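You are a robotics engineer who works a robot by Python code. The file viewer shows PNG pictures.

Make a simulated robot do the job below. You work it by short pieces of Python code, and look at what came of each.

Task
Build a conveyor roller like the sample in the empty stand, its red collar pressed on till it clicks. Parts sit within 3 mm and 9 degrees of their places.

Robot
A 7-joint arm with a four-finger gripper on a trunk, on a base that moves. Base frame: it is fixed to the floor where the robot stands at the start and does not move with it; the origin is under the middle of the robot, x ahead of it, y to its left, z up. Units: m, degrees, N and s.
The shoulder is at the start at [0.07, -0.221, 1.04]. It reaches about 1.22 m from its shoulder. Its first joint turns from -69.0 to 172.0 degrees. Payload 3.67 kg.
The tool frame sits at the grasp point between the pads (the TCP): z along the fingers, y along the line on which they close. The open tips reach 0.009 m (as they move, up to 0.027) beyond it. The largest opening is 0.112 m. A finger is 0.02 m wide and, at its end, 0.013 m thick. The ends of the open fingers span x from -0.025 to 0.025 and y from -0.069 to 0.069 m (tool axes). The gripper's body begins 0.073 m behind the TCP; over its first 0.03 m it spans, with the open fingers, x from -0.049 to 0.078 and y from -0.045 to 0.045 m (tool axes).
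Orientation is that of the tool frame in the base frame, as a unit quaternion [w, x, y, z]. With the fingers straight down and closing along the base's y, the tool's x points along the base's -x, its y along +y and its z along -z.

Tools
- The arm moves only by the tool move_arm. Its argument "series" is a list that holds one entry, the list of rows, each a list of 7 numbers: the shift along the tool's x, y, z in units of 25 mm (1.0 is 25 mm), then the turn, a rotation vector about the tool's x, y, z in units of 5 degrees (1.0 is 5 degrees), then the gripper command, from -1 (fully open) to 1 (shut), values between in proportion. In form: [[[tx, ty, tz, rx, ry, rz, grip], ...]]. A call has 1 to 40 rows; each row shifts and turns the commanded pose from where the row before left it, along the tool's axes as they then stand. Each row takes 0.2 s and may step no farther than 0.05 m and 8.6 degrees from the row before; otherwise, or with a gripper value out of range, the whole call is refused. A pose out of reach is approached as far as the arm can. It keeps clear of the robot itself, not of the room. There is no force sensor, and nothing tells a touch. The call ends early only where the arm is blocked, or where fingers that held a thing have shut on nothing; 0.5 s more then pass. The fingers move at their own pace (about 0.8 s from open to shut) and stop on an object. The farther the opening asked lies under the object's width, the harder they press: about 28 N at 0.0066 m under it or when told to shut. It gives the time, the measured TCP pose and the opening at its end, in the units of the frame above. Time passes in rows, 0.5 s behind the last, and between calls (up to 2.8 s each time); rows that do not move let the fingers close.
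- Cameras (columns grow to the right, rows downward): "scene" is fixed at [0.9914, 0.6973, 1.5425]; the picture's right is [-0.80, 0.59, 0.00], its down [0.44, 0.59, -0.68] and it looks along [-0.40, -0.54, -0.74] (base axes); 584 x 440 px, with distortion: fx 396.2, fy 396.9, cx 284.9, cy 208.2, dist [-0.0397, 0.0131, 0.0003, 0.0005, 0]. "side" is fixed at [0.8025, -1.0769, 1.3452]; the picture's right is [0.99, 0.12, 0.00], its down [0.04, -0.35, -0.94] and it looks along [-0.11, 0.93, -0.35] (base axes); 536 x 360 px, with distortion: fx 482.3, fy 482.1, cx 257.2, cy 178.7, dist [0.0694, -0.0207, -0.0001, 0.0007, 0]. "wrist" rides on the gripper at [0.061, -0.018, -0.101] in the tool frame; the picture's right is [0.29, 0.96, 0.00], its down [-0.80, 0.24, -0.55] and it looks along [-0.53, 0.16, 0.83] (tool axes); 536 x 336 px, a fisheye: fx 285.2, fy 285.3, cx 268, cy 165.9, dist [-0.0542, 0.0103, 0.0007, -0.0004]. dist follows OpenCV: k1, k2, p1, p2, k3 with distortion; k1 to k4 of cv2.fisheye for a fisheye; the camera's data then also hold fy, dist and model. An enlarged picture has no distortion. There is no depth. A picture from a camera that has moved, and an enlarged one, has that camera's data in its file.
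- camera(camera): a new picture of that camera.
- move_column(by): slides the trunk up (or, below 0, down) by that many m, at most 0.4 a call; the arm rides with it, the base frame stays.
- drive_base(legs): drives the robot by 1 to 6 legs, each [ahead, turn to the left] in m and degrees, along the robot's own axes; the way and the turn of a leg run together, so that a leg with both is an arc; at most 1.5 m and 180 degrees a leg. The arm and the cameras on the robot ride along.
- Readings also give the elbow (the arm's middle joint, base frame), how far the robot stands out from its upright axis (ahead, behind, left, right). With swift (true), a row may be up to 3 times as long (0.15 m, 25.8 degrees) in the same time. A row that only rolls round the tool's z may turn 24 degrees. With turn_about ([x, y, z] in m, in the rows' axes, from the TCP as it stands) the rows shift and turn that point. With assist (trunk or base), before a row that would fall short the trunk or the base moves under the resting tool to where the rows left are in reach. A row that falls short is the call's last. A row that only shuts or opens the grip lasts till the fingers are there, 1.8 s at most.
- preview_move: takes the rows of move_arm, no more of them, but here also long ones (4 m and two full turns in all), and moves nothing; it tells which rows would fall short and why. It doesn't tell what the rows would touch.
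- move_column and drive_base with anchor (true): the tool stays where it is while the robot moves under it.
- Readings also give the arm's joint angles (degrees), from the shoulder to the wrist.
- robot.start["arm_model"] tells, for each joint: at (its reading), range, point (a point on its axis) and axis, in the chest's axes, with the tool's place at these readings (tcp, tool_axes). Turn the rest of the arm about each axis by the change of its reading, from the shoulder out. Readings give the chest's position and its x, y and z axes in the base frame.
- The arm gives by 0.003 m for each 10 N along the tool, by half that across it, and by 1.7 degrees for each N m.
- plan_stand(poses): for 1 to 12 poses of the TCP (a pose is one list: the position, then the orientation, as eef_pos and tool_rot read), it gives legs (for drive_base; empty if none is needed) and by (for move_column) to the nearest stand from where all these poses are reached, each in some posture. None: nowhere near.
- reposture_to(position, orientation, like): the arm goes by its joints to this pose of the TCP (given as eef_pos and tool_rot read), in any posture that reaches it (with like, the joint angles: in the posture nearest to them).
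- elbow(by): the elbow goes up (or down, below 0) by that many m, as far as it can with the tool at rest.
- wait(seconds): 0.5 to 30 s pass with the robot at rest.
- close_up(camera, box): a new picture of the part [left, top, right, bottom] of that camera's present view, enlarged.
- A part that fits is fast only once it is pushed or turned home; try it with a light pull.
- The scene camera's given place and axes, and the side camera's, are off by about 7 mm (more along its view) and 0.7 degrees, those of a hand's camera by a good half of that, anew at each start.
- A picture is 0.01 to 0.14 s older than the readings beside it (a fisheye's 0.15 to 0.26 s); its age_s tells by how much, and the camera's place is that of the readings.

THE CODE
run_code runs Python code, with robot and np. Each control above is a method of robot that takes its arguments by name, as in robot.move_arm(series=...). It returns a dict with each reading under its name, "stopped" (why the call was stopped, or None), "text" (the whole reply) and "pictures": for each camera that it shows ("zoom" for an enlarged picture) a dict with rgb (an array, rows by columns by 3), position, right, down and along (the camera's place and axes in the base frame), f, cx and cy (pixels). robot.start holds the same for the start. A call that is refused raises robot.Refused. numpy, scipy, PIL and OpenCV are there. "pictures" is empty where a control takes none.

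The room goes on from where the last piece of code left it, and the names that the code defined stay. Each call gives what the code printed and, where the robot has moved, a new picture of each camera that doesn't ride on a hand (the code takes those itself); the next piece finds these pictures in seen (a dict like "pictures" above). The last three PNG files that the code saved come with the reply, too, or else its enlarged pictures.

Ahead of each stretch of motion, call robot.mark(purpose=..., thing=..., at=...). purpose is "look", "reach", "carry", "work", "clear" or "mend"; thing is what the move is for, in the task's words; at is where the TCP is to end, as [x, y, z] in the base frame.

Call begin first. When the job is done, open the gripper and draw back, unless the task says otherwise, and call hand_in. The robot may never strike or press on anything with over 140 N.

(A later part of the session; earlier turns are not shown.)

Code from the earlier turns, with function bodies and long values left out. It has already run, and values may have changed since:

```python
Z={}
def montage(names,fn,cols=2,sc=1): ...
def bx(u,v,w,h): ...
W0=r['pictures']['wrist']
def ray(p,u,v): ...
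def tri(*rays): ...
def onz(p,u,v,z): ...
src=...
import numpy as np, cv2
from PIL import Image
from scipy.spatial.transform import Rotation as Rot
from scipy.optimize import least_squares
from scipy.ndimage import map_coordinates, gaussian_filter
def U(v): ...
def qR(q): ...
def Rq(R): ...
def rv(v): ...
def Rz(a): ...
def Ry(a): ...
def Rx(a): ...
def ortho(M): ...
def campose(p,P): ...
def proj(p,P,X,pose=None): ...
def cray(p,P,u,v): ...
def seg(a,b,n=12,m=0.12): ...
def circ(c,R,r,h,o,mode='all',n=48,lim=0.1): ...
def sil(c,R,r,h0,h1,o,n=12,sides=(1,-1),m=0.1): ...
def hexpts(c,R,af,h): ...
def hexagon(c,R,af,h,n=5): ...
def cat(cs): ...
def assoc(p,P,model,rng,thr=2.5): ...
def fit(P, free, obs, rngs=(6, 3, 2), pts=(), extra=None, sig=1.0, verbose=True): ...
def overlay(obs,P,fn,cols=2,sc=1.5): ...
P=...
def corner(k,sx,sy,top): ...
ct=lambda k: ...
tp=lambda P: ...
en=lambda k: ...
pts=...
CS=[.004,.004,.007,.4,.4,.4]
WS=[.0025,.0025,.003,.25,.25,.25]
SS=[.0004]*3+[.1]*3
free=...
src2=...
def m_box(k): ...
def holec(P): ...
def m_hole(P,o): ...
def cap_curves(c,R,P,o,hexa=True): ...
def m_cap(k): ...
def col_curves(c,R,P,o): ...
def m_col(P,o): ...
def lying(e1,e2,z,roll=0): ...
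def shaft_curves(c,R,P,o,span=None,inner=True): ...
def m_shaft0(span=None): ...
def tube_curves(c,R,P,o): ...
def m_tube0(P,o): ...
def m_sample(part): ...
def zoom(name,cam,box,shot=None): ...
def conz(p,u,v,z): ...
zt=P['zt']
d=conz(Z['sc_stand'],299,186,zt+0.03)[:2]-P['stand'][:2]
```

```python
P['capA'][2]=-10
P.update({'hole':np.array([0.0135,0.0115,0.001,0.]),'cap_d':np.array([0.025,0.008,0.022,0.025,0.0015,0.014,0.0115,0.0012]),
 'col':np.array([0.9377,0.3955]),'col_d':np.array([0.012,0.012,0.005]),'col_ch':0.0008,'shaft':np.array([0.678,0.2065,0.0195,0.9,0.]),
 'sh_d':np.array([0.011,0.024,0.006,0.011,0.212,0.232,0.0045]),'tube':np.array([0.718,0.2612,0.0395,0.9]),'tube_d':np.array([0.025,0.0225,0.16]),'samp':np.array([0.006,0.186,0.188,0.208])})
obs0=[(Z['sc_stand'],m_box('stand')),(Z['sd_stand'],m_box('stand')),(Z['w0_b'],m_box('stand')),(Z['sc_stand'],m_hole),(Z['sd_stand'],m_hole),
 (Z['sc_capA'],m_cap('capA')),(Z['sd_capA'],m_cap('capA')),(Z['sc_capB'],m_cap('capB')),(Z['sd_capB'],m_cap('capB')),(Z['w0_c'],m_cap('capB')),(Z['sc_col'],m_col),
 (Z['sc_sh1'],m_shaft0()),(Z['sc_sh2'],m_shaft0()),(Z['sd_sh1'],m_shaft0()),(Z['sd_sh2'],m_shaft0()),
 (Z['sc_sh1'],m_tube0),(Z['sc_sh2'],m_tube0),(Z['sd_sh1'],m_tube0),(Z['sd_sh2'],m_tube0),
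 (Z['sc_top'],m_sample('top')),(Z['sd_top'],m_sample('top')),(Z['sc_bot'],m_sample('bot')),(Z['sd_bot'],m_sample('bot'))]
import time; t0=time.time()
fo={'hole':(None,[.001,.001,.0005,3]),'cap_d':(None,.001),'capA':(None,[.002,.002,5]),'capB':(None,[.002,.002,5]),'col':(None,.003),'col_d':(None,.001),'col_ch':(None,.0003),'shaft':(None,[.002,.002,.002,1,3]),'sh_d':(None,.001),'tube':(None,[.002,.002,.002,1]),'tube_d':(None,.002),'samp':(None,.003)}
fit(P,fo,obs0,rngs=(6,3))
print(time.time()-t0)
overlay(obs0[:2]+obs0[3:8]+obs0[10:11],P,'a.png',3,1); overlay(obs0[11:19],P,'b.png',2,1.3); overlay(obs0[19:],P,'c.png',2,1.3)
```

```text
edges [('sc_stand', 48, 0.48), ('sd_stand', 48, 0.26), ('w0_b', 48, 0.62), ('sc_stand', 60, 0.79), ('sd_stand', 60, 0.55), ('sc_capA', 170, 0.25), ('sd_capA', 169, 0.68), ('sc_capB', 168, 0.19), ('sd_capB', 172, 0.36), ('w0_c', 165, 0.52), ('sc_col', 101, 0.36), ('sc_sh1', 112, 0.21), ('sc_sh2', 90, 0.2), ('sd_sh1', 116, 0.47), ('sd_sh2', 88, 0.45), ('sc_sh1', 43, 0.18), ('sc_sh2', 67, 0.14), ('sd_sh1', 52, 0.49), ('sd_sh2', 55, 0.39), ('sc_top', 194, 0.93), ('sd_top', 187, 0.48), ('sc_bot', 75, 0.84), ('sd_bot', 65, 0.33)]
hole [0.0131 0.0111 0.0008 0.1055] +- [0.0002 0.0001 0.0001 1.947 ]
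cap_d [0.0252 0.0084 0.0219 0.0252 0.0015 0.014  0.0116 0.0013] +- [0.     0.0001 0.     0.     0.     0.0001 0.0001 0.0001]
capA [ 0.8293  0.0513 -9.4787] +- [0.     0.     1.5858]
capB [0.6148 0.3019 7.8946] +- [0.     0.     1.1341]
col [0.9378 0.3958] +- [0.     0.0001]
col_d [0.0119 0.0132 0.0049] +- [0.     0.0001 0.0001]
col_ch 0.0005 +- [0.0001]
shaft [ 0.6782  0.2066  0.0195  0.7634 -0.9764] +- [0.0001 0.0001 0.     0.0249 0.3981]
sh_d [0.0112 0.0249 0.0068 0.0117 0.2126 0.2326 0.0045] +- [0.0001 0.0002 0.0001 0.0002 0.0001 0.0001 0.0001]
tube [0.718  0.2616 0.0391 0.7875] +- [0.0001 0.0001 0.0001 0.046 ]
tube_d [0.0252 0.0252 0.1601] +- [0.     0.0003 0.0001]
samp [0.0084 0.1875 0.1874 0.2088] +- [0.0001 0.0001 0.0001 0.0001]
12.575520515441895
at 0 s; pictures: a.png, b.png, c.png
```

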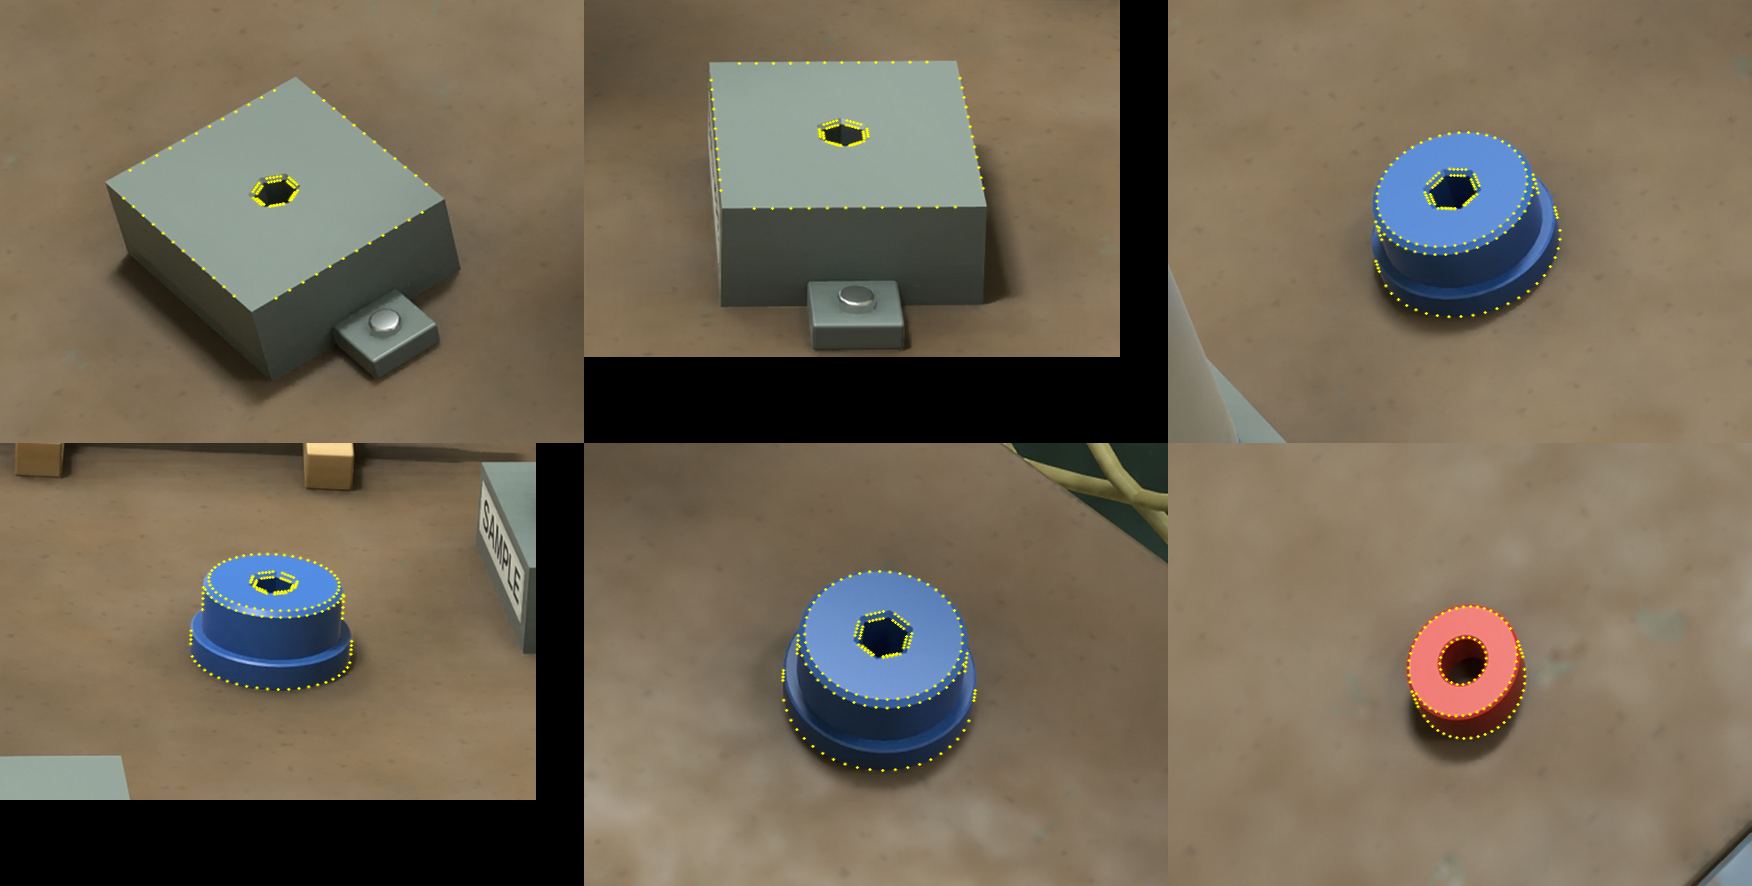

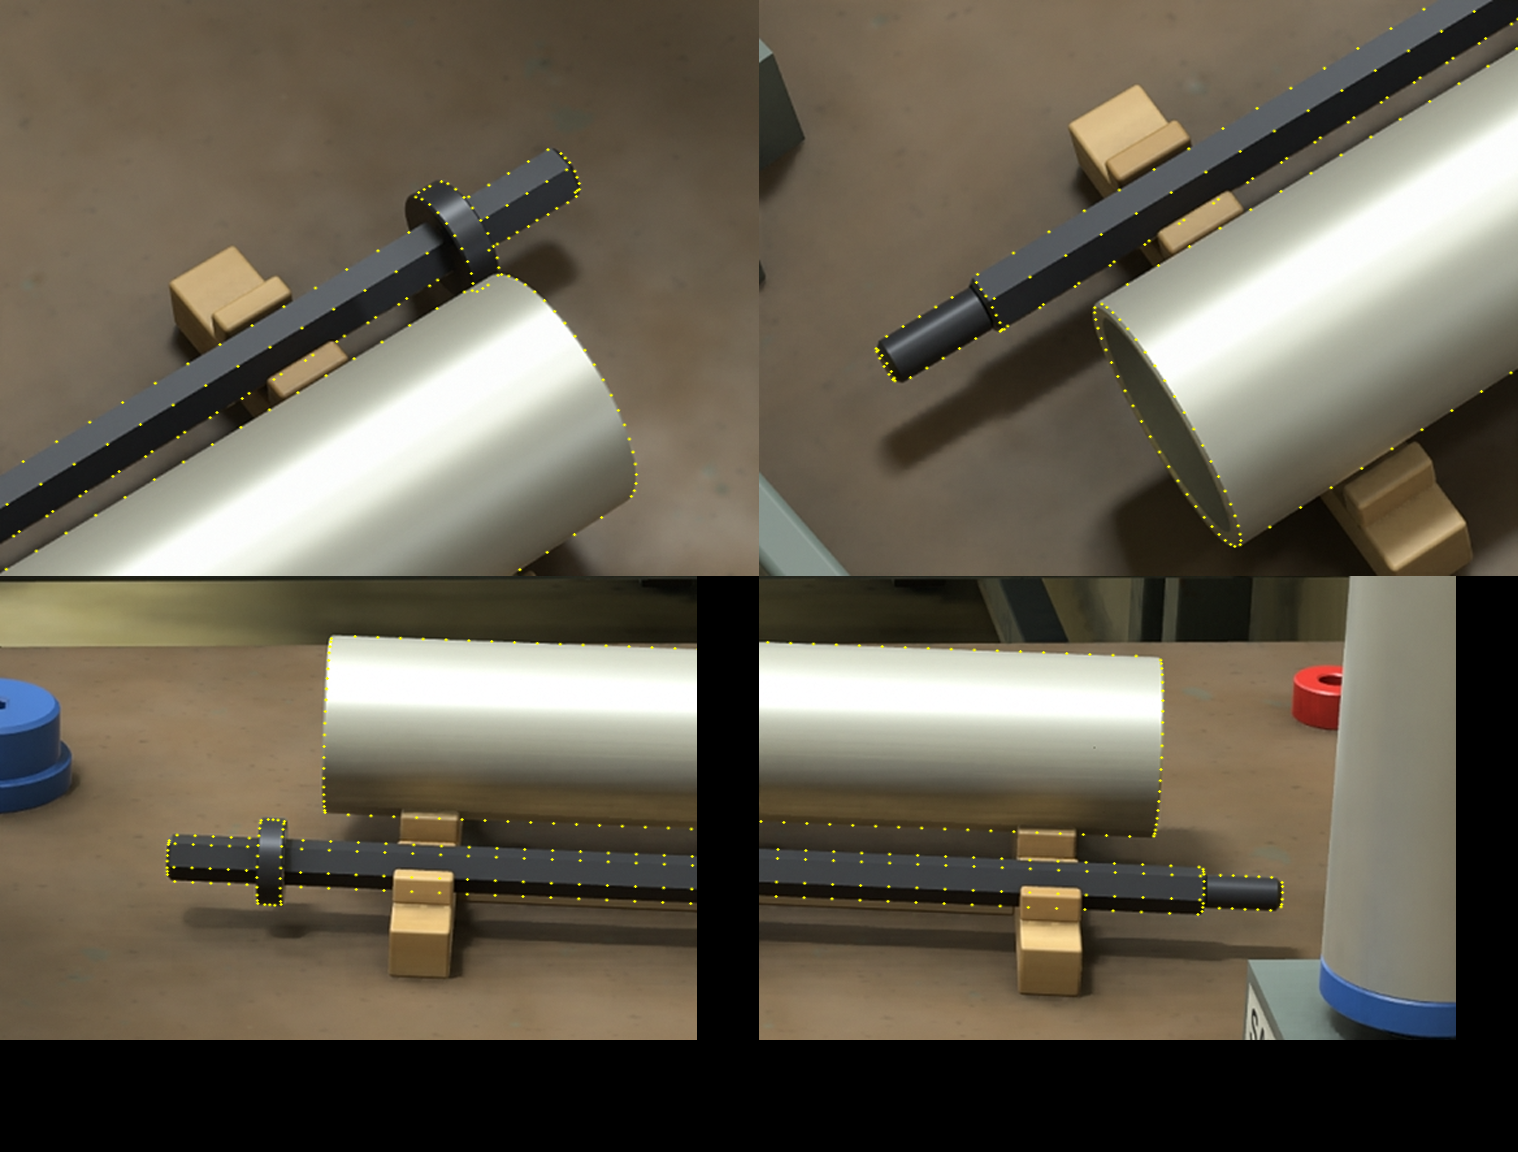

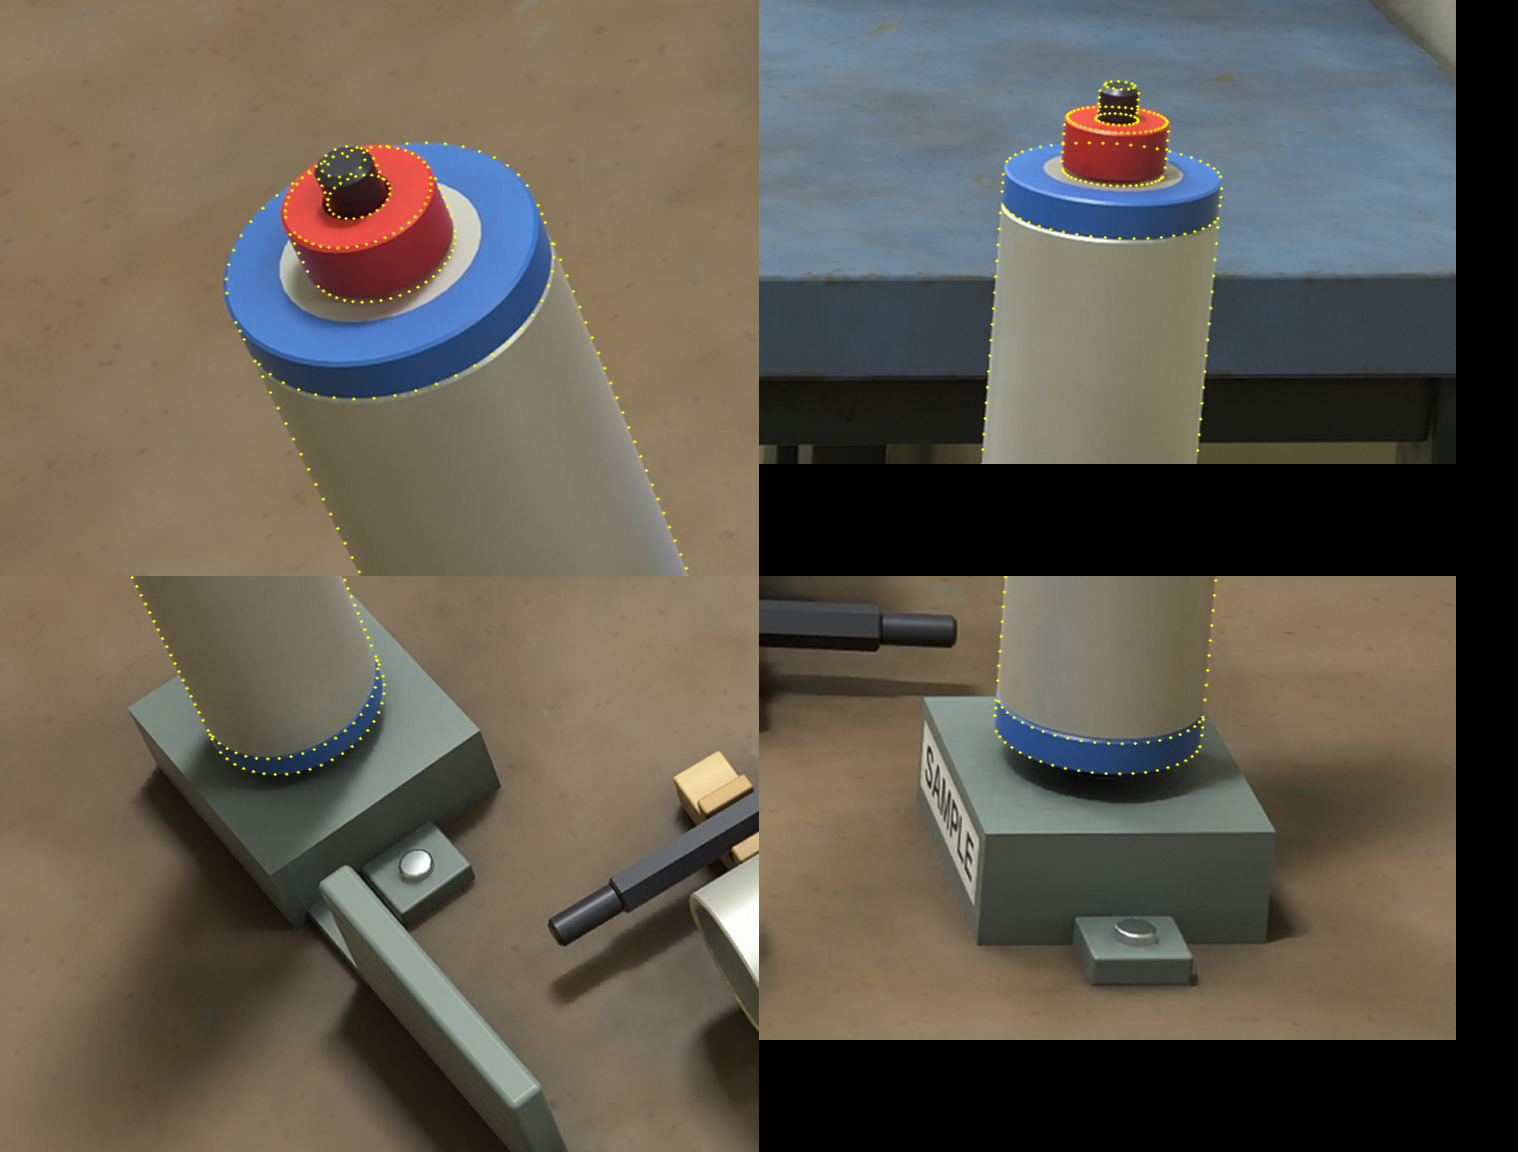

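```python
P['tube_d'][1]=0.0223
zoom('g0_a','scene',bx(398,116,66,50)); zoom('g0_b','scene',bx(443,136,66,50))
zoom('g0_w1','wrist',bx(60,105,90,90)); zoom('g0_w2','wrist',bx(460,205,90,90))
zoom('g0_w3','wrist',bx(125,115,130,130)); zoom('g0_w4','wrist',bx(390,185,130,130))
montage(['g0_a','g0_b'],'a.png',2,1.5); montage(['sd_grip2'],'b.png',1,2); montage(['g0_w1','g0_w2','g0_w3','g0_w4'],'c.png')
print('edge',conz(Z['sd_capB'],60,105,zt),conz(Z['sd_capB'],26,355,zt))
print('bar',conz(Z['sd_sh1'],355,252,zt),conz(Z['sd_sh2'],195,260,zt))
print('rack',conz(Z['sd_sh1'],299,307,zt),conz(Z['sd_sh1'],346,308,zt),conz(Z['sd_sh2'],200,321,zt),conz(Z['sd_sh2'],247,322,zt))
print('plate',conz(Z['sc_plate'],400,427,zt),conz(Z['sc_plate'],430,410,zt),conz(Z['sc_plate'],122,102,zt))
```

```text
a.png [('g0_a', (443, 584, 3)), ('g0_b', (443, 584, 3))]
b.png [('sd_grip2', (357, 536, 3))]
c.png [('g0_w1', (536, 536, 3)), ('g0_w2', (536, 536, 3)), ('g0_w3', (536, 536, 3)), ('g0_w4', (536, 536, 3))]
edge [0.5131 0.4013 0.78  ] [0.5471 0.1556 0.78  ]
bar [0.7581 0.2292 0.78  ] [0.8402 0.232  0.78  ]
rack [0.7409 0.1787 0.78  ] [0.7573 0.1798 0.78  ] [0.8416 0.1791 0.78  ] [0.8577 0.1803 0.78  ]
plate [0.9459 0.2678 0.78  ] [0.9383 0.2682 0.78  ] [0.9626 0.147  0.78  ]
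at 0 s; pictures: a.png, b.png, c.png
```

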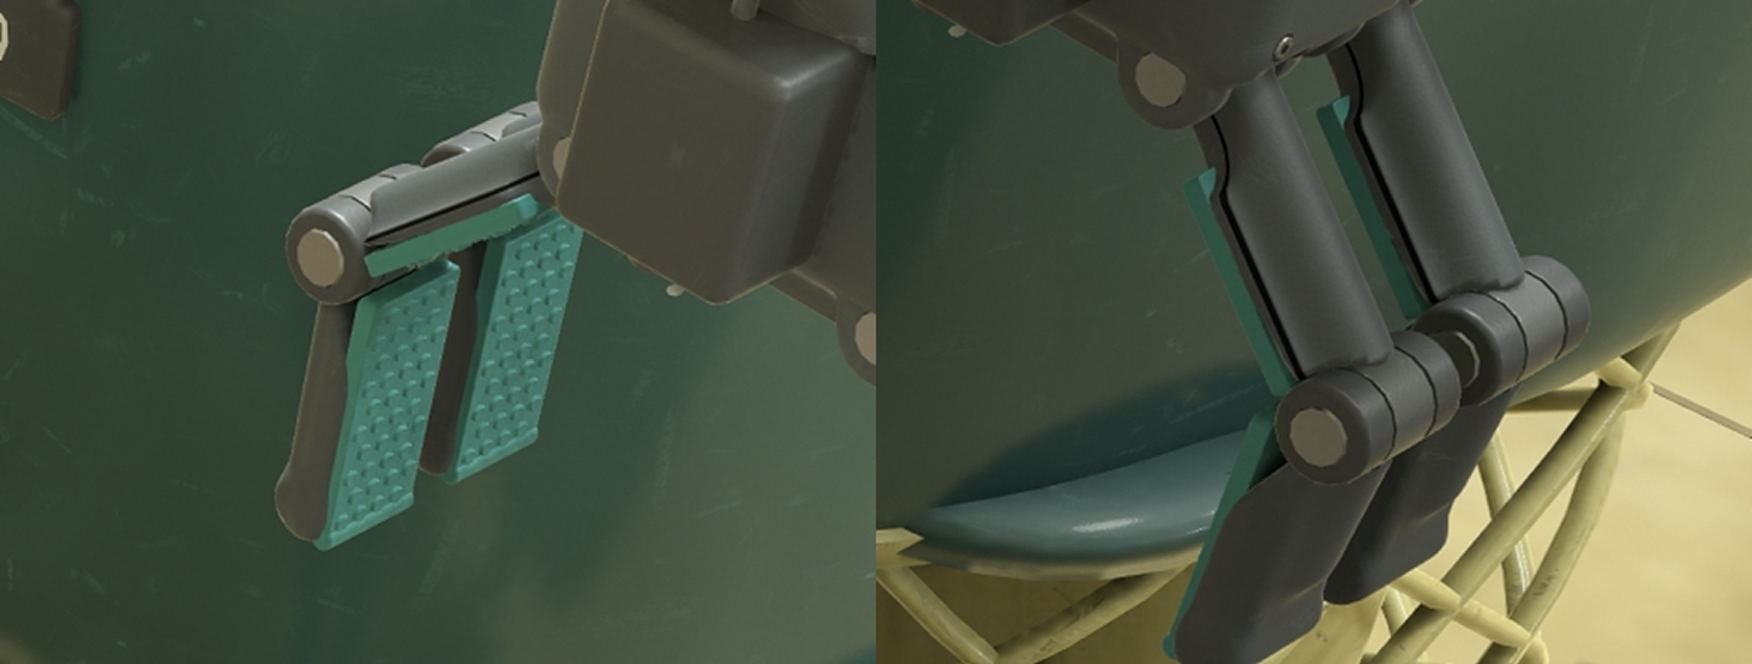

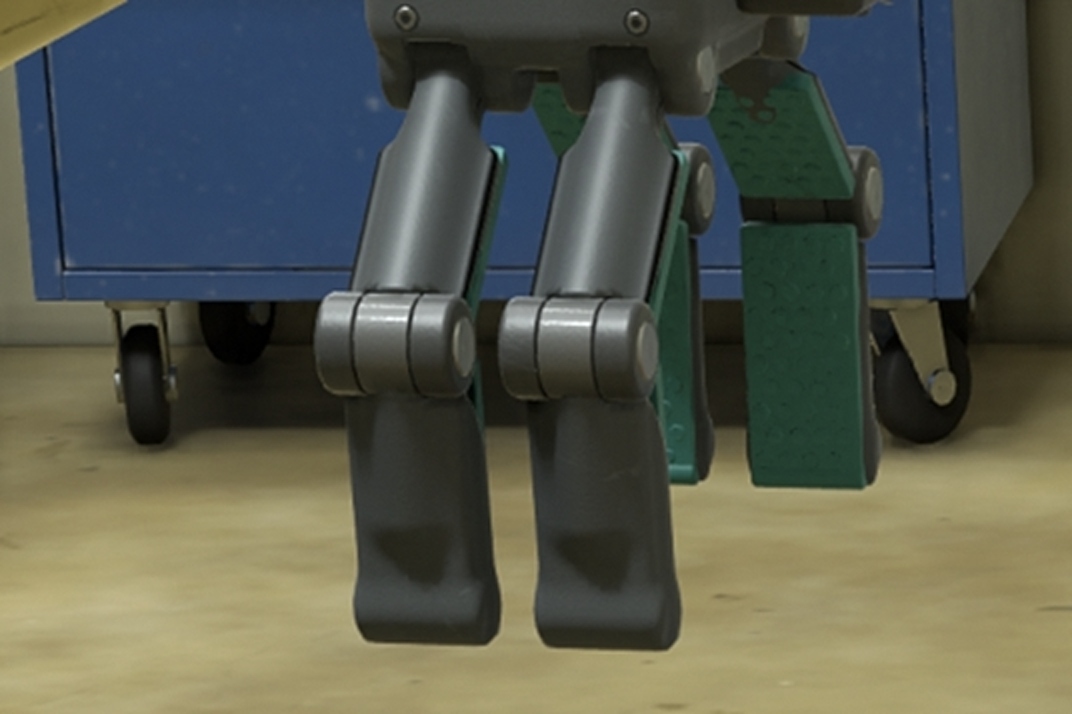

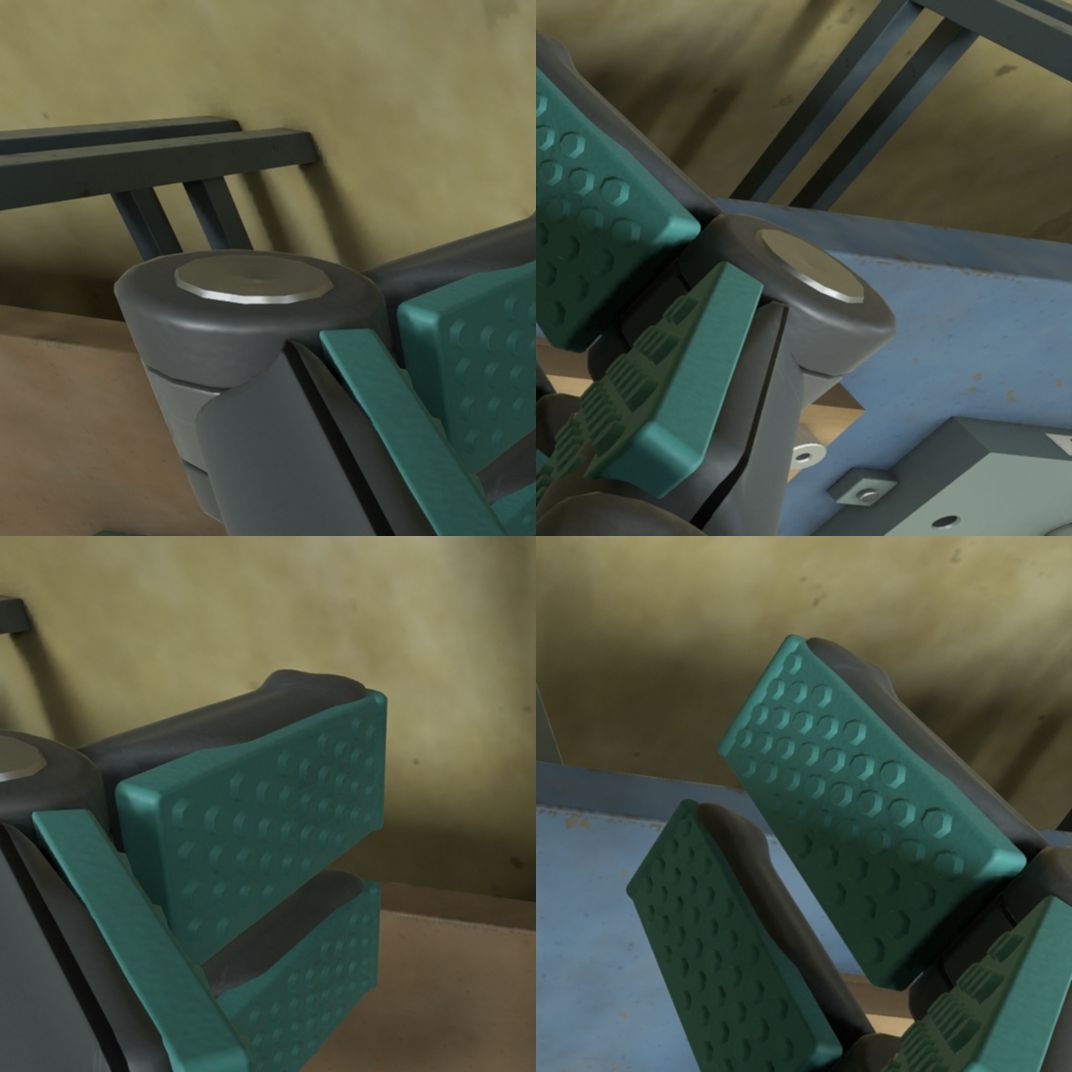

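```python
S0=robot.start; p0=np.array(S0['eef_pos']); R0=qR(S0['tool_rot'])
P.update({'kn':np.array([0.0265,0.063,-0.037]),'bp':np.array([0.027,0.025,-0.075]),'pad':np.array([0.0245,0.0055,0.056,0.009])})
SH={'shot0':(p0,R0)}
def toolpose(P,shot):
    p,R=SH[shot]; d=P[shot]; cam=p+R@[0.061,-0.018,-0.101]; D=rv(d[3:]); return cam+d[:3]+D@(p-cam),D@R
def tpt(shot,fn):
    def f(P):
        p,R=toolpose(P,shot); return p+R@fn(P)
    return f
for k in ['g0_w1','g0_w2','g0_w3','g0_w4']: Z[k]['shot']='shot0'
kn=lambda sx,sy,k='kn':tpt('shot0',lambda P:P[k]*[sx,sy,1])
pd=lambda i,sy:tpt('shot0',lambda P:np.array([[-P['pad'][0],-P['pad'][1],P['pad'][1],P['pad'][0]][i],sy*P['pad'][2],P['pad'][3]]))
us=lambda u,v,s:((u+.5)/s-.5,(v+.5)/s-.5)
gpts=[(Z['g0_a'],kn(-1,-1),us(321,257,1.5)),(Z['g0_b'],kn(-1,1),us(443,437,1.5)),(Z['g0_b'],kn(-1,1,'bp'),us(284,77,1.5)),
 (Z['sd_grip2'],kn(-1,-1),us(647,351,2)),(Z['sd_grip2'],kn(-1,1),us(873,192,2)),(Z['sd_grip2'],kn(-1,-1,'bp'),us(706,68,2)),
 (Z['sd_grip2'],pd(0,1),us(864,489,2)),(Z['sd_grip2'],pd(1,1),us(751,486,2)),(Z['g0_w1'],kn(1,-1),(254,274)),(Z['g0_w2'],kn(1,1),(275,264))]
for i,uv in enumerate([(325,549),(413,501),(451,484),(537,438)]): gpts.append((Z['g0_a'],pd(i,-1),us(*uv,1.5)))
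for i,uv in enumerate([(377,449),(379,346),(384,293),(386,157)]): gpts.append((Z['g0_w3'],pd(i,-1),uv))
for i,uv in enumerate([(90,354),(148,264),(183,215),(254,98)]): gpts.append((Z['g0_w4'],pd(i,1),uv))
fg={'cam_scene':(0,CS),'cam_side':(0,CS),'cam_wrist':(0,WS),'shot0':(0,SS),'zt':(None,.02),'stand':(None,[.02,.02,5]),'sstand':(None,[.02,.02,5]),'stand_d':(None,.002),
    'kn':(None,.01),'bp':(None,.01),'pad':([0.0245,0.0055,0.056,0.009],[.001,.001,.001,.0004]),
    'cap_d':(None,.0005),'capA':(None,[.02,.02,5]),'capB':(None,[.02,.02,5]),'col':(None,.02),'shaft':(None,[.02,.02,.002,1,3]),'sh_d':(None,.001),'tube':(None,[.02,.02,.002,1]),'tube_d':(None,[.001,1e-5,.002]),'samp':(None,.003)}
t0=time.time(); fit(P,fg,obs0,rngs=(3,2),pts=gpts+pts[17:26]); print(time.time()-t0)
o,R=campose(Z['g0_w1'],P); p_,R_=toolpose(P,'shot0'); print('cam in tool',R_.T@(o-p_),R_.T@R)
```

```text
edges [('sc_stand', 48, 0.12), ('sd_stand', 48, 0.14), ('w0_b', 48, 0.07), ('sc_stand', 60, 0.7), ('sd_stand', 60, 0.71), ('sc_capA', 169, 0.14), ('sd_capA', 170, 0.16), ('sc_capB', 169, 0.16), ('sd_capB', 170, 0.13), ('w0_c', 164, 0.16), ('sc_col', 100, 0.35), ('sc_sh1', 108, 0.18), ('sc_sh2', 88, 0.19), ('sd_sh1', 114, 0.29), ('sd_sh2', 87, 0.22), ('sc_sh1', 42, 0.19), ('sc_sh2', 67, 0.21), ('sd_sh1', 52, 0.41), ('sd_sh2', 55, 0.28), ('sc_top', 195, 0.3), ('sd_top', 182, 0.35), ('sc_bot', 74, 0.38), ('sd_bot', 63, 0.2)]
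pts [1.6 1.  0.8 0.3 1.1 1.2 1.8 2.1 1.9 1.7 0.7 1.6 1.5 0.5 1.1 0.8 2.8 0.5 0.7 1.3 3.3 0.8 1.4 1.4 0.8 0.9 1.6 1.3 1.1 1.5 2.4]
cam_scene [-0.0026 -0.001   0.0068  0.1299 -0.1644  0.1812] +- [0.0012 0.0007 0.0013 0.0326 0.0645 0.0614]
cam_side [ 0.0056 -0.0035  0.0025  0.03   -0.3486 -0.1533] +- [0.0021 0.0008 0.0022 0.0227 0.0774 0.0338]
cam_wrist [ 0.0041 -0.0004  0.0055  0.7427 -0.0171 -0.3011] +- [0.0002 0.0003 0.0004 0.0714 0.0649 0.0353]
shot0 [-0.      0.     -0.     -0.0107 -0.1086 -0.0823] +- [0.0004 0.0004 0.0004 0.0552 0.066  0.0796]
zt 0.7786 +- [0.0007]
stand [ 0.7569 -0.1192  7.9773] +- [0.0009 0.001  0.1428]
sstand [0.9381 0.109  7.9627] +- [0.001  0.001  0.1703]
stand_d [0.0704 0.0804 0.0301] +- [0.0001 0.0002 0.0001]
kn [ 0.0265  0.0697 -0.0399] +- [0.0001 0.0002 0.0004]
bp [ 0.0263  0.0279 -0.0783] +- [0.0004 0.0004 0.0005]
pad [0.0253 0.0048 0.0567 0.0089] +- [0.0001 0.0001 0.0001 0.0004]
cap_d [0.0251 0.0086 0.0218 0.0252 0.0015 0.0139 0.0116 0.0013] +- [0.     0.0001 0.     0.0001 0.     0.0001 0.0001 0.0001]
capA [ 0.8292  0.0541 -8.9535] +- [0.0009 0.0009 1.4043]
capB [0.6141 0.3034 7.6103] +- [0.0006 0.0006 1.0095]
col [0.9364 0.398 ] +- [0.0009 0.001 ]
shaft [ 0.6778  0.2085  0.0197  0.931  -0.6791] +- [0.0006 0.0007 0.0001 0.0871 0.3866]
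sh_d [0.0111 0.0251 0.0066 0.012  0.2123 0.2324 0.0044] +- [0.0001 0.0002 0.0001 0.0001 0.0003 0.0004 0.    ]
tube [0.7174 0.2635 0.0393 0.931 ] +- [0.0007 0.0007 0.0001 0.0961]
tube_d [0.0252 0.0223 0.1602] +- [0.     0.     0.0002]
samp [0.0084 0.1875 0.1875 0.2087] +- [0.0001 0.0003 0.0003 0.0003]
16.4986629486084
cam in tool [ 0.0593 -0.0154 -0.0976] [[ 0.2914 -0.8015 -0.5222]
 [ 0.9566  0.2455  0.1569]
 [ 0.0025 -0.5452  0.8383]]
at 0 s; pictures: none, as the robot has not moved
```

```python
src3=r'''
AM=robot.start['arm_model']; AX=np.array(AM['axis']); PT=np.array(AM['point']); Q0=np.array(AM['at']); RNG=np.array(AM['range'])
def fk(q):
    R=np.eye(3); t=np.zeros(3); ax=[];pt=[]
    for i in range(7):
        a=R@AX[i]; c=R@PT[i]+t; ax.append(a); pt.append(c)
        D=rv(U(a)*(q[i]-Q0[i])); R=D@R; t=D@(t-c)+c
    return R@AM['tcp']+t,R@np.array(AM['tool_axes']).T,np.array(ax),np.array(pt)
def rlog(R): return np.degrees(Rot.from_matrix(R).as_rotvec())
def ik(q,p,R,chest):
    q=np.array(q,float)
    for it in range(30):
        pp,RR,ax,pt=fk(q); e=np.r_[p-chest-pp,np.radians(rlog(R@RR.T))]
        if np.linalg.norm(e)<1e-5: break
        J=np.r_[np.cross(ax,pp-pt).T,ax.T]; q+=np.degrees(J.T@np.linalg.solve(J@J.T+1e-5*np.eye(6),e))
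    return q,pt[3]+chest
def ori(psi,phi,roll=0):
    s,c=np.sin(np.radians(phi)),np.cos(np.radians(phi))
    return Rz(psi)@np.array([[s,0,c],[0,-1,0],[c,0,-s]]).T@Rz(roll)
def gw(w): return float(np.clip(1-2*w/0.112,-1,1))
def tipz(w): return -0.0783+0.0487+np.sqrt(0.0567**2-(w/2-0.0143)**2)
def plan(wps,start=None,T=0.6,w=38.):
    # wps: (p,R,grip or None,speed); corners are rounded, the start and end eased
    p,R,g=start or (CMD['p'],CMD['R'],CMD['g']); dt=0.01; q=Rot.from_matrix(R).as_quat(); D=[np.r_[p,q,g]]
    for p1,R1,g1,v in wps:
        p1=np.array(p1,float); g1=g if g1 is None else g1; r=rlog(R.T@R1)
        n=max(int(max(np.linalg.norm(p1-p)/v,np.linalg.norm(r)/w)/dt),1)
        for k in range(1,n+1):
            qq=Rot.from_matrix(R@rv(r*k/n)).as_quat(); qq*=np.sign(qq@q); q=qq
            D.append(np.r_[p+(p1-p)*k/n,q,g+(g1-g)*k/n])
        p,R,g=p1,R1,g1
    D=np.array(D); m=max(int(T/dt),1); D=np.r_[np.tile(D[0],(m,1)),D,np.tile(D[-1],(m,1))]
    D=np.stack([np.convolve(D[:,i],np.ones(m+1)/(m+1),'valid') for i in range(8)],1)
    n=max(int(np.ceil((len(D)-1)*dt/0.2)),1); ix=np.round(np.linspace(0,len(D)-1,n+1)).astype(int)[1:]
    return [(D[i,:3],Rot.from_quat(D[i,3:7]).as_matrix(),float(np.clip(round(D[i,7],5),-1,1))) for i in ix]
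def torows(path):
    p,R=CMD['p'],CMD['R']; rows=[]
    for p1,R1,g in path:
        rows.append([float(x) for x in np.r_[R.T@(p1-p)/0.025,rlog(R.T@R1)/5,g]]); p,R=p1,R1
    return rows
def report(r):
    global LAST; LAST=r
    print('t',r['t'],'stopped',r['stopped'],'pos',r['eef_pos'],'err mm',np.round((np.array(r['eef_pos'])-CMD['p'])*1e3,1),'rot err',np.round(rlog(qR(r['tool_rot'])@CMD['R'].T),2),'open',r['opening'])
    print('   q',r['joint angles'],'elbow',r['elbow'],'chest',r['chest position'])
    if r['stopped']: print(r['text'])
def run(path,**kw):
    rows=torows(path); assert len(rows)<=40,len(rows)
    r=robot.move_arm(series=[rows],**kw); CMD['p'],CMD['R'],CMD['g']=path[-1]; print(len(rows),'rows',end=' '); report(r); return r
def go(wps,**kw): return run(plan(wps,**kw))
def grip(g): return run([(CMD['p'],CMD['R'],g)])
def preview(path,step=1):
    pp=path[step-1::step]+([path[-1]] if len(path)%step else []); print(robot.preview_move(series=[torows(pp)])['text'])
def sim(path,q=None,every=5):
    q=np.array(LAST['joint angles'] if q is None else q); ch=np.array(LAST['chest position'])
    for i,(p,R,g) in enumerate(path):
        q,el=ik(q,p,R,ch)
        if i%every==every-1 or i==len(path)-1: print(i,np.round(p,3),np.round(q),np.round(el,2),'LIM' if (q<RNG[:,0]).any() or (q>RNG[:,1]).any() else '')
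    return q
'''
open('lib3.py','w').write(src3); exec(src3)
LAST=robot.start
CMD={'p':p0.copy(),'R':np.diag([-1.,1,-1]),'g':-1.}
def shaft_grasp():
    s=P['shaft']; c,R=lying(s[:2],s[:2]+Rz(s[3])[:2,0],P['zt']+s[2],0)
    Rg=Rz(s[3])@Rx(30)@ori(0,90); return c+R[:,2]*0.112-Rg[:,2]*0.0205,Rg
pg,Rg=shaft_grasp(); ph=pg-Rg[:,2]*0.075; print(pg,ph)
path1=plan([([0.60,0.24,1.01],Rx(12)@ori(80,90),gw(0.06),0.2),(ph-Rg[:,2]*0.04,Rz(8)@Rg,gw(0.02),0.2),(ph,Rg,None,0.12)])
print(len(path1)); q=sim(path1); preview(path1)
Rs=ori(38,0); ps=holec(P)+[0,0,0.112+0.015]-Rs[:,2]*0.0205
path2=plan([(pg,Rg,None,.1),(pg+[0,0,0.1],Rg,None,.1),(ps+[0,0,0.06],Rs,None,.2),(ps-[0,0,0.04],Rs,None,.1)],start=path1[-1]); q2=sim(path2,q)
preview(path1+path2,2)
```

```text
[0.7899 0.2001 0.816 ] [0.7906 0.1626 0.8809]
28
4 [0.432 0.301 1.027] [117.  -0.  92. 105. 118.  81. -50.] [ 0.53 -0.18  1.28] 
9 [0.516 0.271 1.019] [118.   6.  85. 103. 119.  75. -23.] [ 0.53 -0.24  1.28] 
14 [0.602 0.238 1.007] [120.  10.  78. 100. 120.  68.   4.] [ 0.52 -0.28  1.29] 
19 [0.698 0.19  0.962] [115.  16.  73.  93. 126.  62.  24.] [ 0.54 -0.33  1.24] 
24 [0.785 0.151 0.908] [110.  19.  68.  87. 132.  53.  44.] [ 0.55 -0.35  1.2 ] 
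27 [0.791 0.163 0.881] [111.  17.  65.  88. 130.  47.  52.] [ 0.55 -0.34  1.2 ] 
every row is in reach
4 [0.79  0.195 0.831] [107.  14.  63.  86. 129.  44.  53.] [ 0.57 -0.31  1.18] 
9 [0.789 0.193 0.907] [112.  15.  65.  87. 130.  47.  54.] [ 0.55 -0.32  1.22] 
14 [0.771 0.071 0.947] [135.  21.  41. 111.  85.  11.  84.] [ 0.44 -0.38  1.37] 
19 [ 0.751 -0.066  0.98 ] [118.  52.  56. 127.   5.  30. 111.] [ 0.38 -0.61  1.19] 
24 [ 0.741 -0.132  0.945] [ 98.  64.  69. 128. -32.  29. 118.] [ 0.33 -0.67  1.06] 
28 [ 0.741 -0.132  0.896] [ 91.  63.  70. 126. -39.  31. 122.] [ 0.34 -0.67  1.03] 
every row is in reach
at 0 s; pictures: scene, side
```

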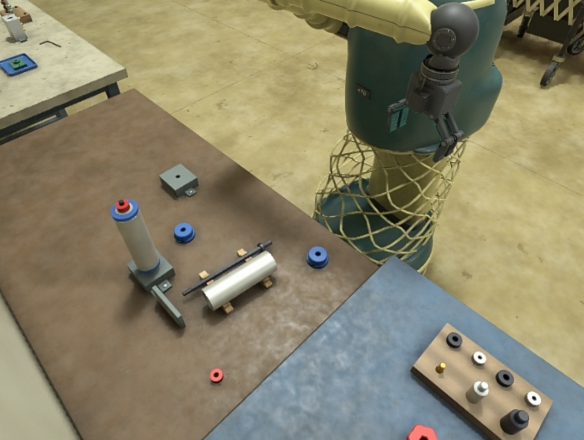

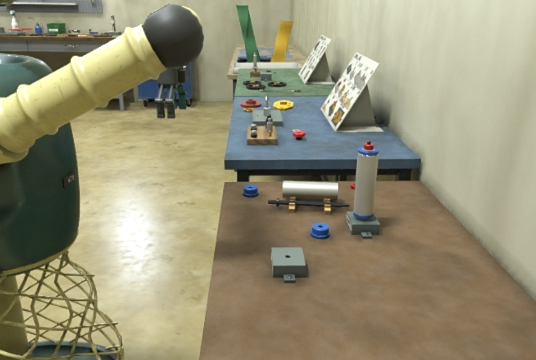

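```python
robot.mark(purpose='reach',thing='shaft',at=[float(x) for x in pg])
r=run(path1)
NS=[0]
def rawproj(pic,X):
    o,R=campose(pic,P); Y=(np.atleast_2d(X)-o)@R; K=np.array([[pic['f'],0,pic['cx']],[0,pic['fy'],pic['cy']],[0,0,1]])
    if pic['model']=='fisheye': return cv2.fisheye.projectPoints(Y[None],np.zeros(3),np.zeros(3),K,np.array(pic['dist']))[0].reshape(-1,2),Y[:,2]
    return cv2.projectPoints(Y,np.zeros(3),np.zeros(3),K,np.array(pic['dist']))[0].reshape(-1,2),Y[:,2]
FULL={c:dict(robot.start['pictures'][c],cam=c) for c in ['scene','side']}; CM={}
def newshot():
    NS[0]+=1; k='shot%d'%NS[0]; r=robot.camera(camera='wrist'); FULL['wrist']=dict(r['pictures']['wrist'],cam='wrist')
    SH[k]=(np.array(LAST['eef_pos']),qR(LAST['tool_rot'])); CM[k]=(CMD['p'].copy(),CMD['R'].copy()); P[k]=np.zeros(6)
    p,R=SH[k]; w=FULL['wrist']; print(k,'cam in tool',R.T@(w['position']-p),R.T@w['along'])
    return k
def look(name,cam,X,size=None):
    uv,d=rawproj(FULL[cam],X); u,v=uv[0]; H,W=FULL[cam]['rgb'].shape[:2]
    size=size or 66; w,h=(size,size) if cam=='wrist' else (size,size*H/W)
    if not(-w/3<u<W+w/3 and -h/3<v<H+h/3 and d[0]>0): print(name,'out of view',u,v); return None
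    u=np.clip(u,w/2,W-w/2-1); v=np.clip(v,h/2,H-h/2-1)
    return zoom(name,cam,bx(u,v,w,h),shot='shot%d'%NS[0] if cam=='wrist' else None)
def wsave(fn='w.png'): Image.fromarray(FULL['wrist']['rgb']).resize((1072,672),Image.BICUBIC).save(fn)
print('start cam in tool',R0.T@(W0['position']-p0),R0.T@W0['along'])
k=newshot(); wsave()
look('g1_sc','scene',CMD['p']-CMD['R'][:,2]*0.03,80); look('g1_sd','side',CMD['p']-CMD['R'][:,2]*0.03,80)
montage(['g1_sc','g1_sd'],'a.png',2,1.5)
```

```text
28 rows t 6.1 stopped None pos [0.789, 0.1625, 0.8795] err mm [-1.6 -0.1 -1.4] rot err [ 0.02  0.24 -0.04] open 0.0206
   q [109.9, 17.5, 65.2, 87.6, 129.4, 47.8, 52.4] elbow [0.5494, -0.3462, 1.1988] chest [0.0007, -0.0004, 1.0388]
start cam in tool [ 0.0606 -0.0202 -0.1024] [-0.5325  0.1603  0.8311]
shot1 cam in tool [ 0.0615 -0.0182 -0.1038] [-0.5302  0.16    0.8326]
a.png [('g1_sc', (443, 584, 3)), ('g1_sd', (357, 536, 3))]
at 6 s; pictures: scene, side, w.png, a.png
```

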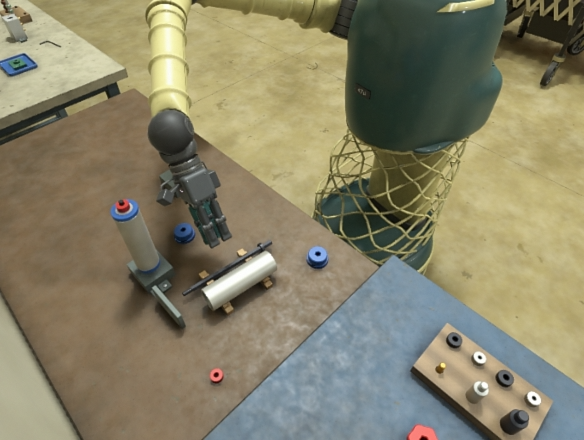

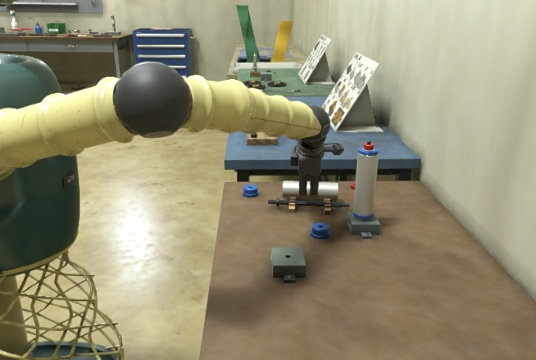

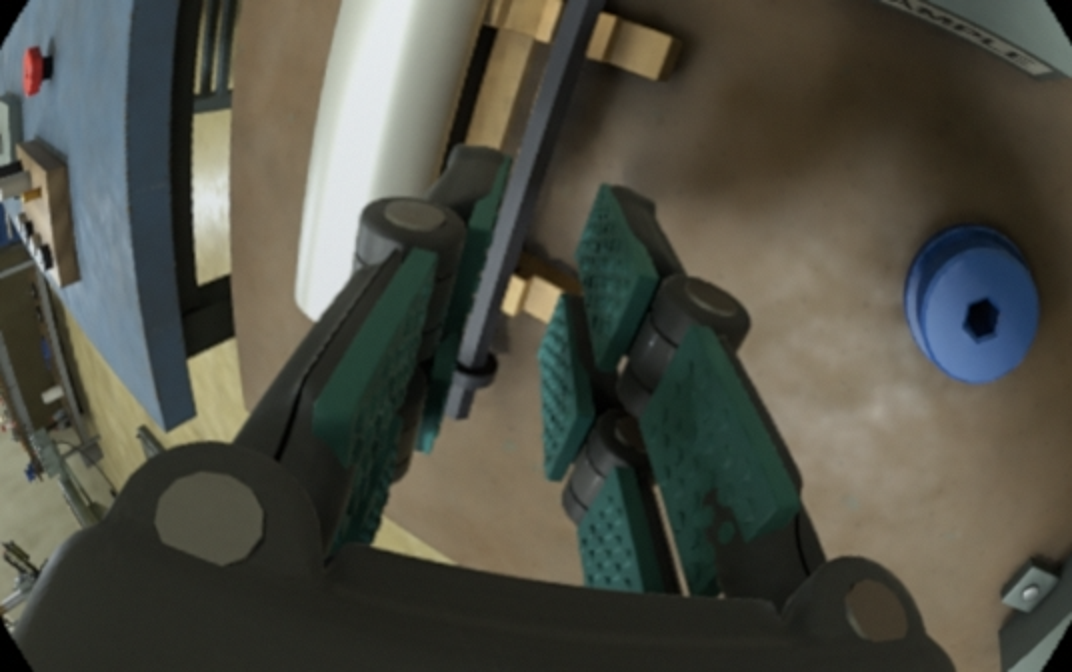

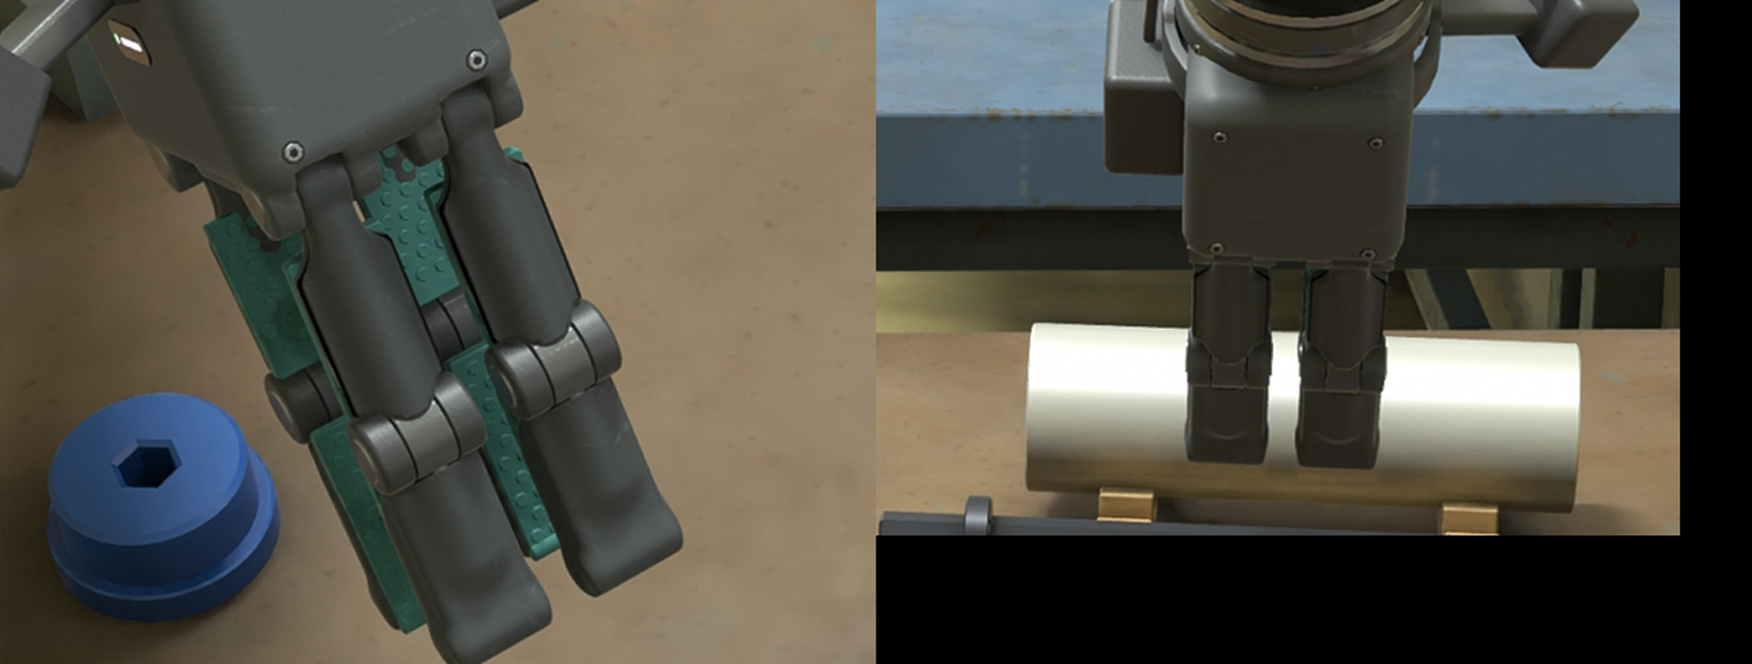

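```python
w=FULL['wrist']; print(CMD['R'].T@(w['position']-CMD['p']),CMD['R'].T@w['along'],CMD['R'].T@w['right'])
print(np.diag([-1,1,-1])@(W0['position']-p0),np.diag([-1,1,-1])@W0['along'],np.diag([-1,1,-1])@W0['right'])
pp,RR,_,_=fk(LAST['joint angles']); print('fk',pp+LAST['chest position'],rlog(RR@CMD['R'].T), RR.T@(w['position']-pp-LAST['chest position']),RR.T@w['along'])
pp,RR,_,_=fk(Q0); print('fk0',pp+S0['chest position'], RR.T@(W0['position']-pp-S0['chest position']),RR.T@W0['along'])
print(robot.camera(camera='wrist')['text'])
zt=P['zt']
look('w1_capA','wrist',np.r_[P['capA'][:2],zt+.015],100); look('w1_sh','wrist',[0.70,0.209,zt+.02],80); look('w1_sh2','wrist',[0.81,0.21,zt+.02],140); look('w1_f','wrist',CMD['p']+CMD['R']@[0,0.005,0.0],230)
overlay([(Z['w1_capA'],m_cap('capA')),(Z['w1_sh'],m_shaft0()),(Z['w1_sh2'],m_shaft0()),(Z['w1_sh2'],m_tube0),(Z['w1_f'],None)],P,'a.png',2,1)
```

```text
[ 0.0604 -0.0172 -0.1024] [-0.5333  0.1583  0.831 ] [0.2887 0.9574 0.0029]
[ 0.0604 -0.0203 -0.1025] [-0.5305  0.1614  0.8322] [ 0.2893  0.9572 -0.0012]
fk [0.7907 0.1613 0.8793] [0.1227 0.1613 0.0513] [ 0.0599 -0.0194 -0.1033] [-0.5309  0.1604  0.8322]
fk0 [0.3737 0.3225 1.032 ] [ 0.0605 -0.02   -0.1039] [-0.5302  0.1615  0.8323]
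taken
at 6 s; pictures: a.png
```

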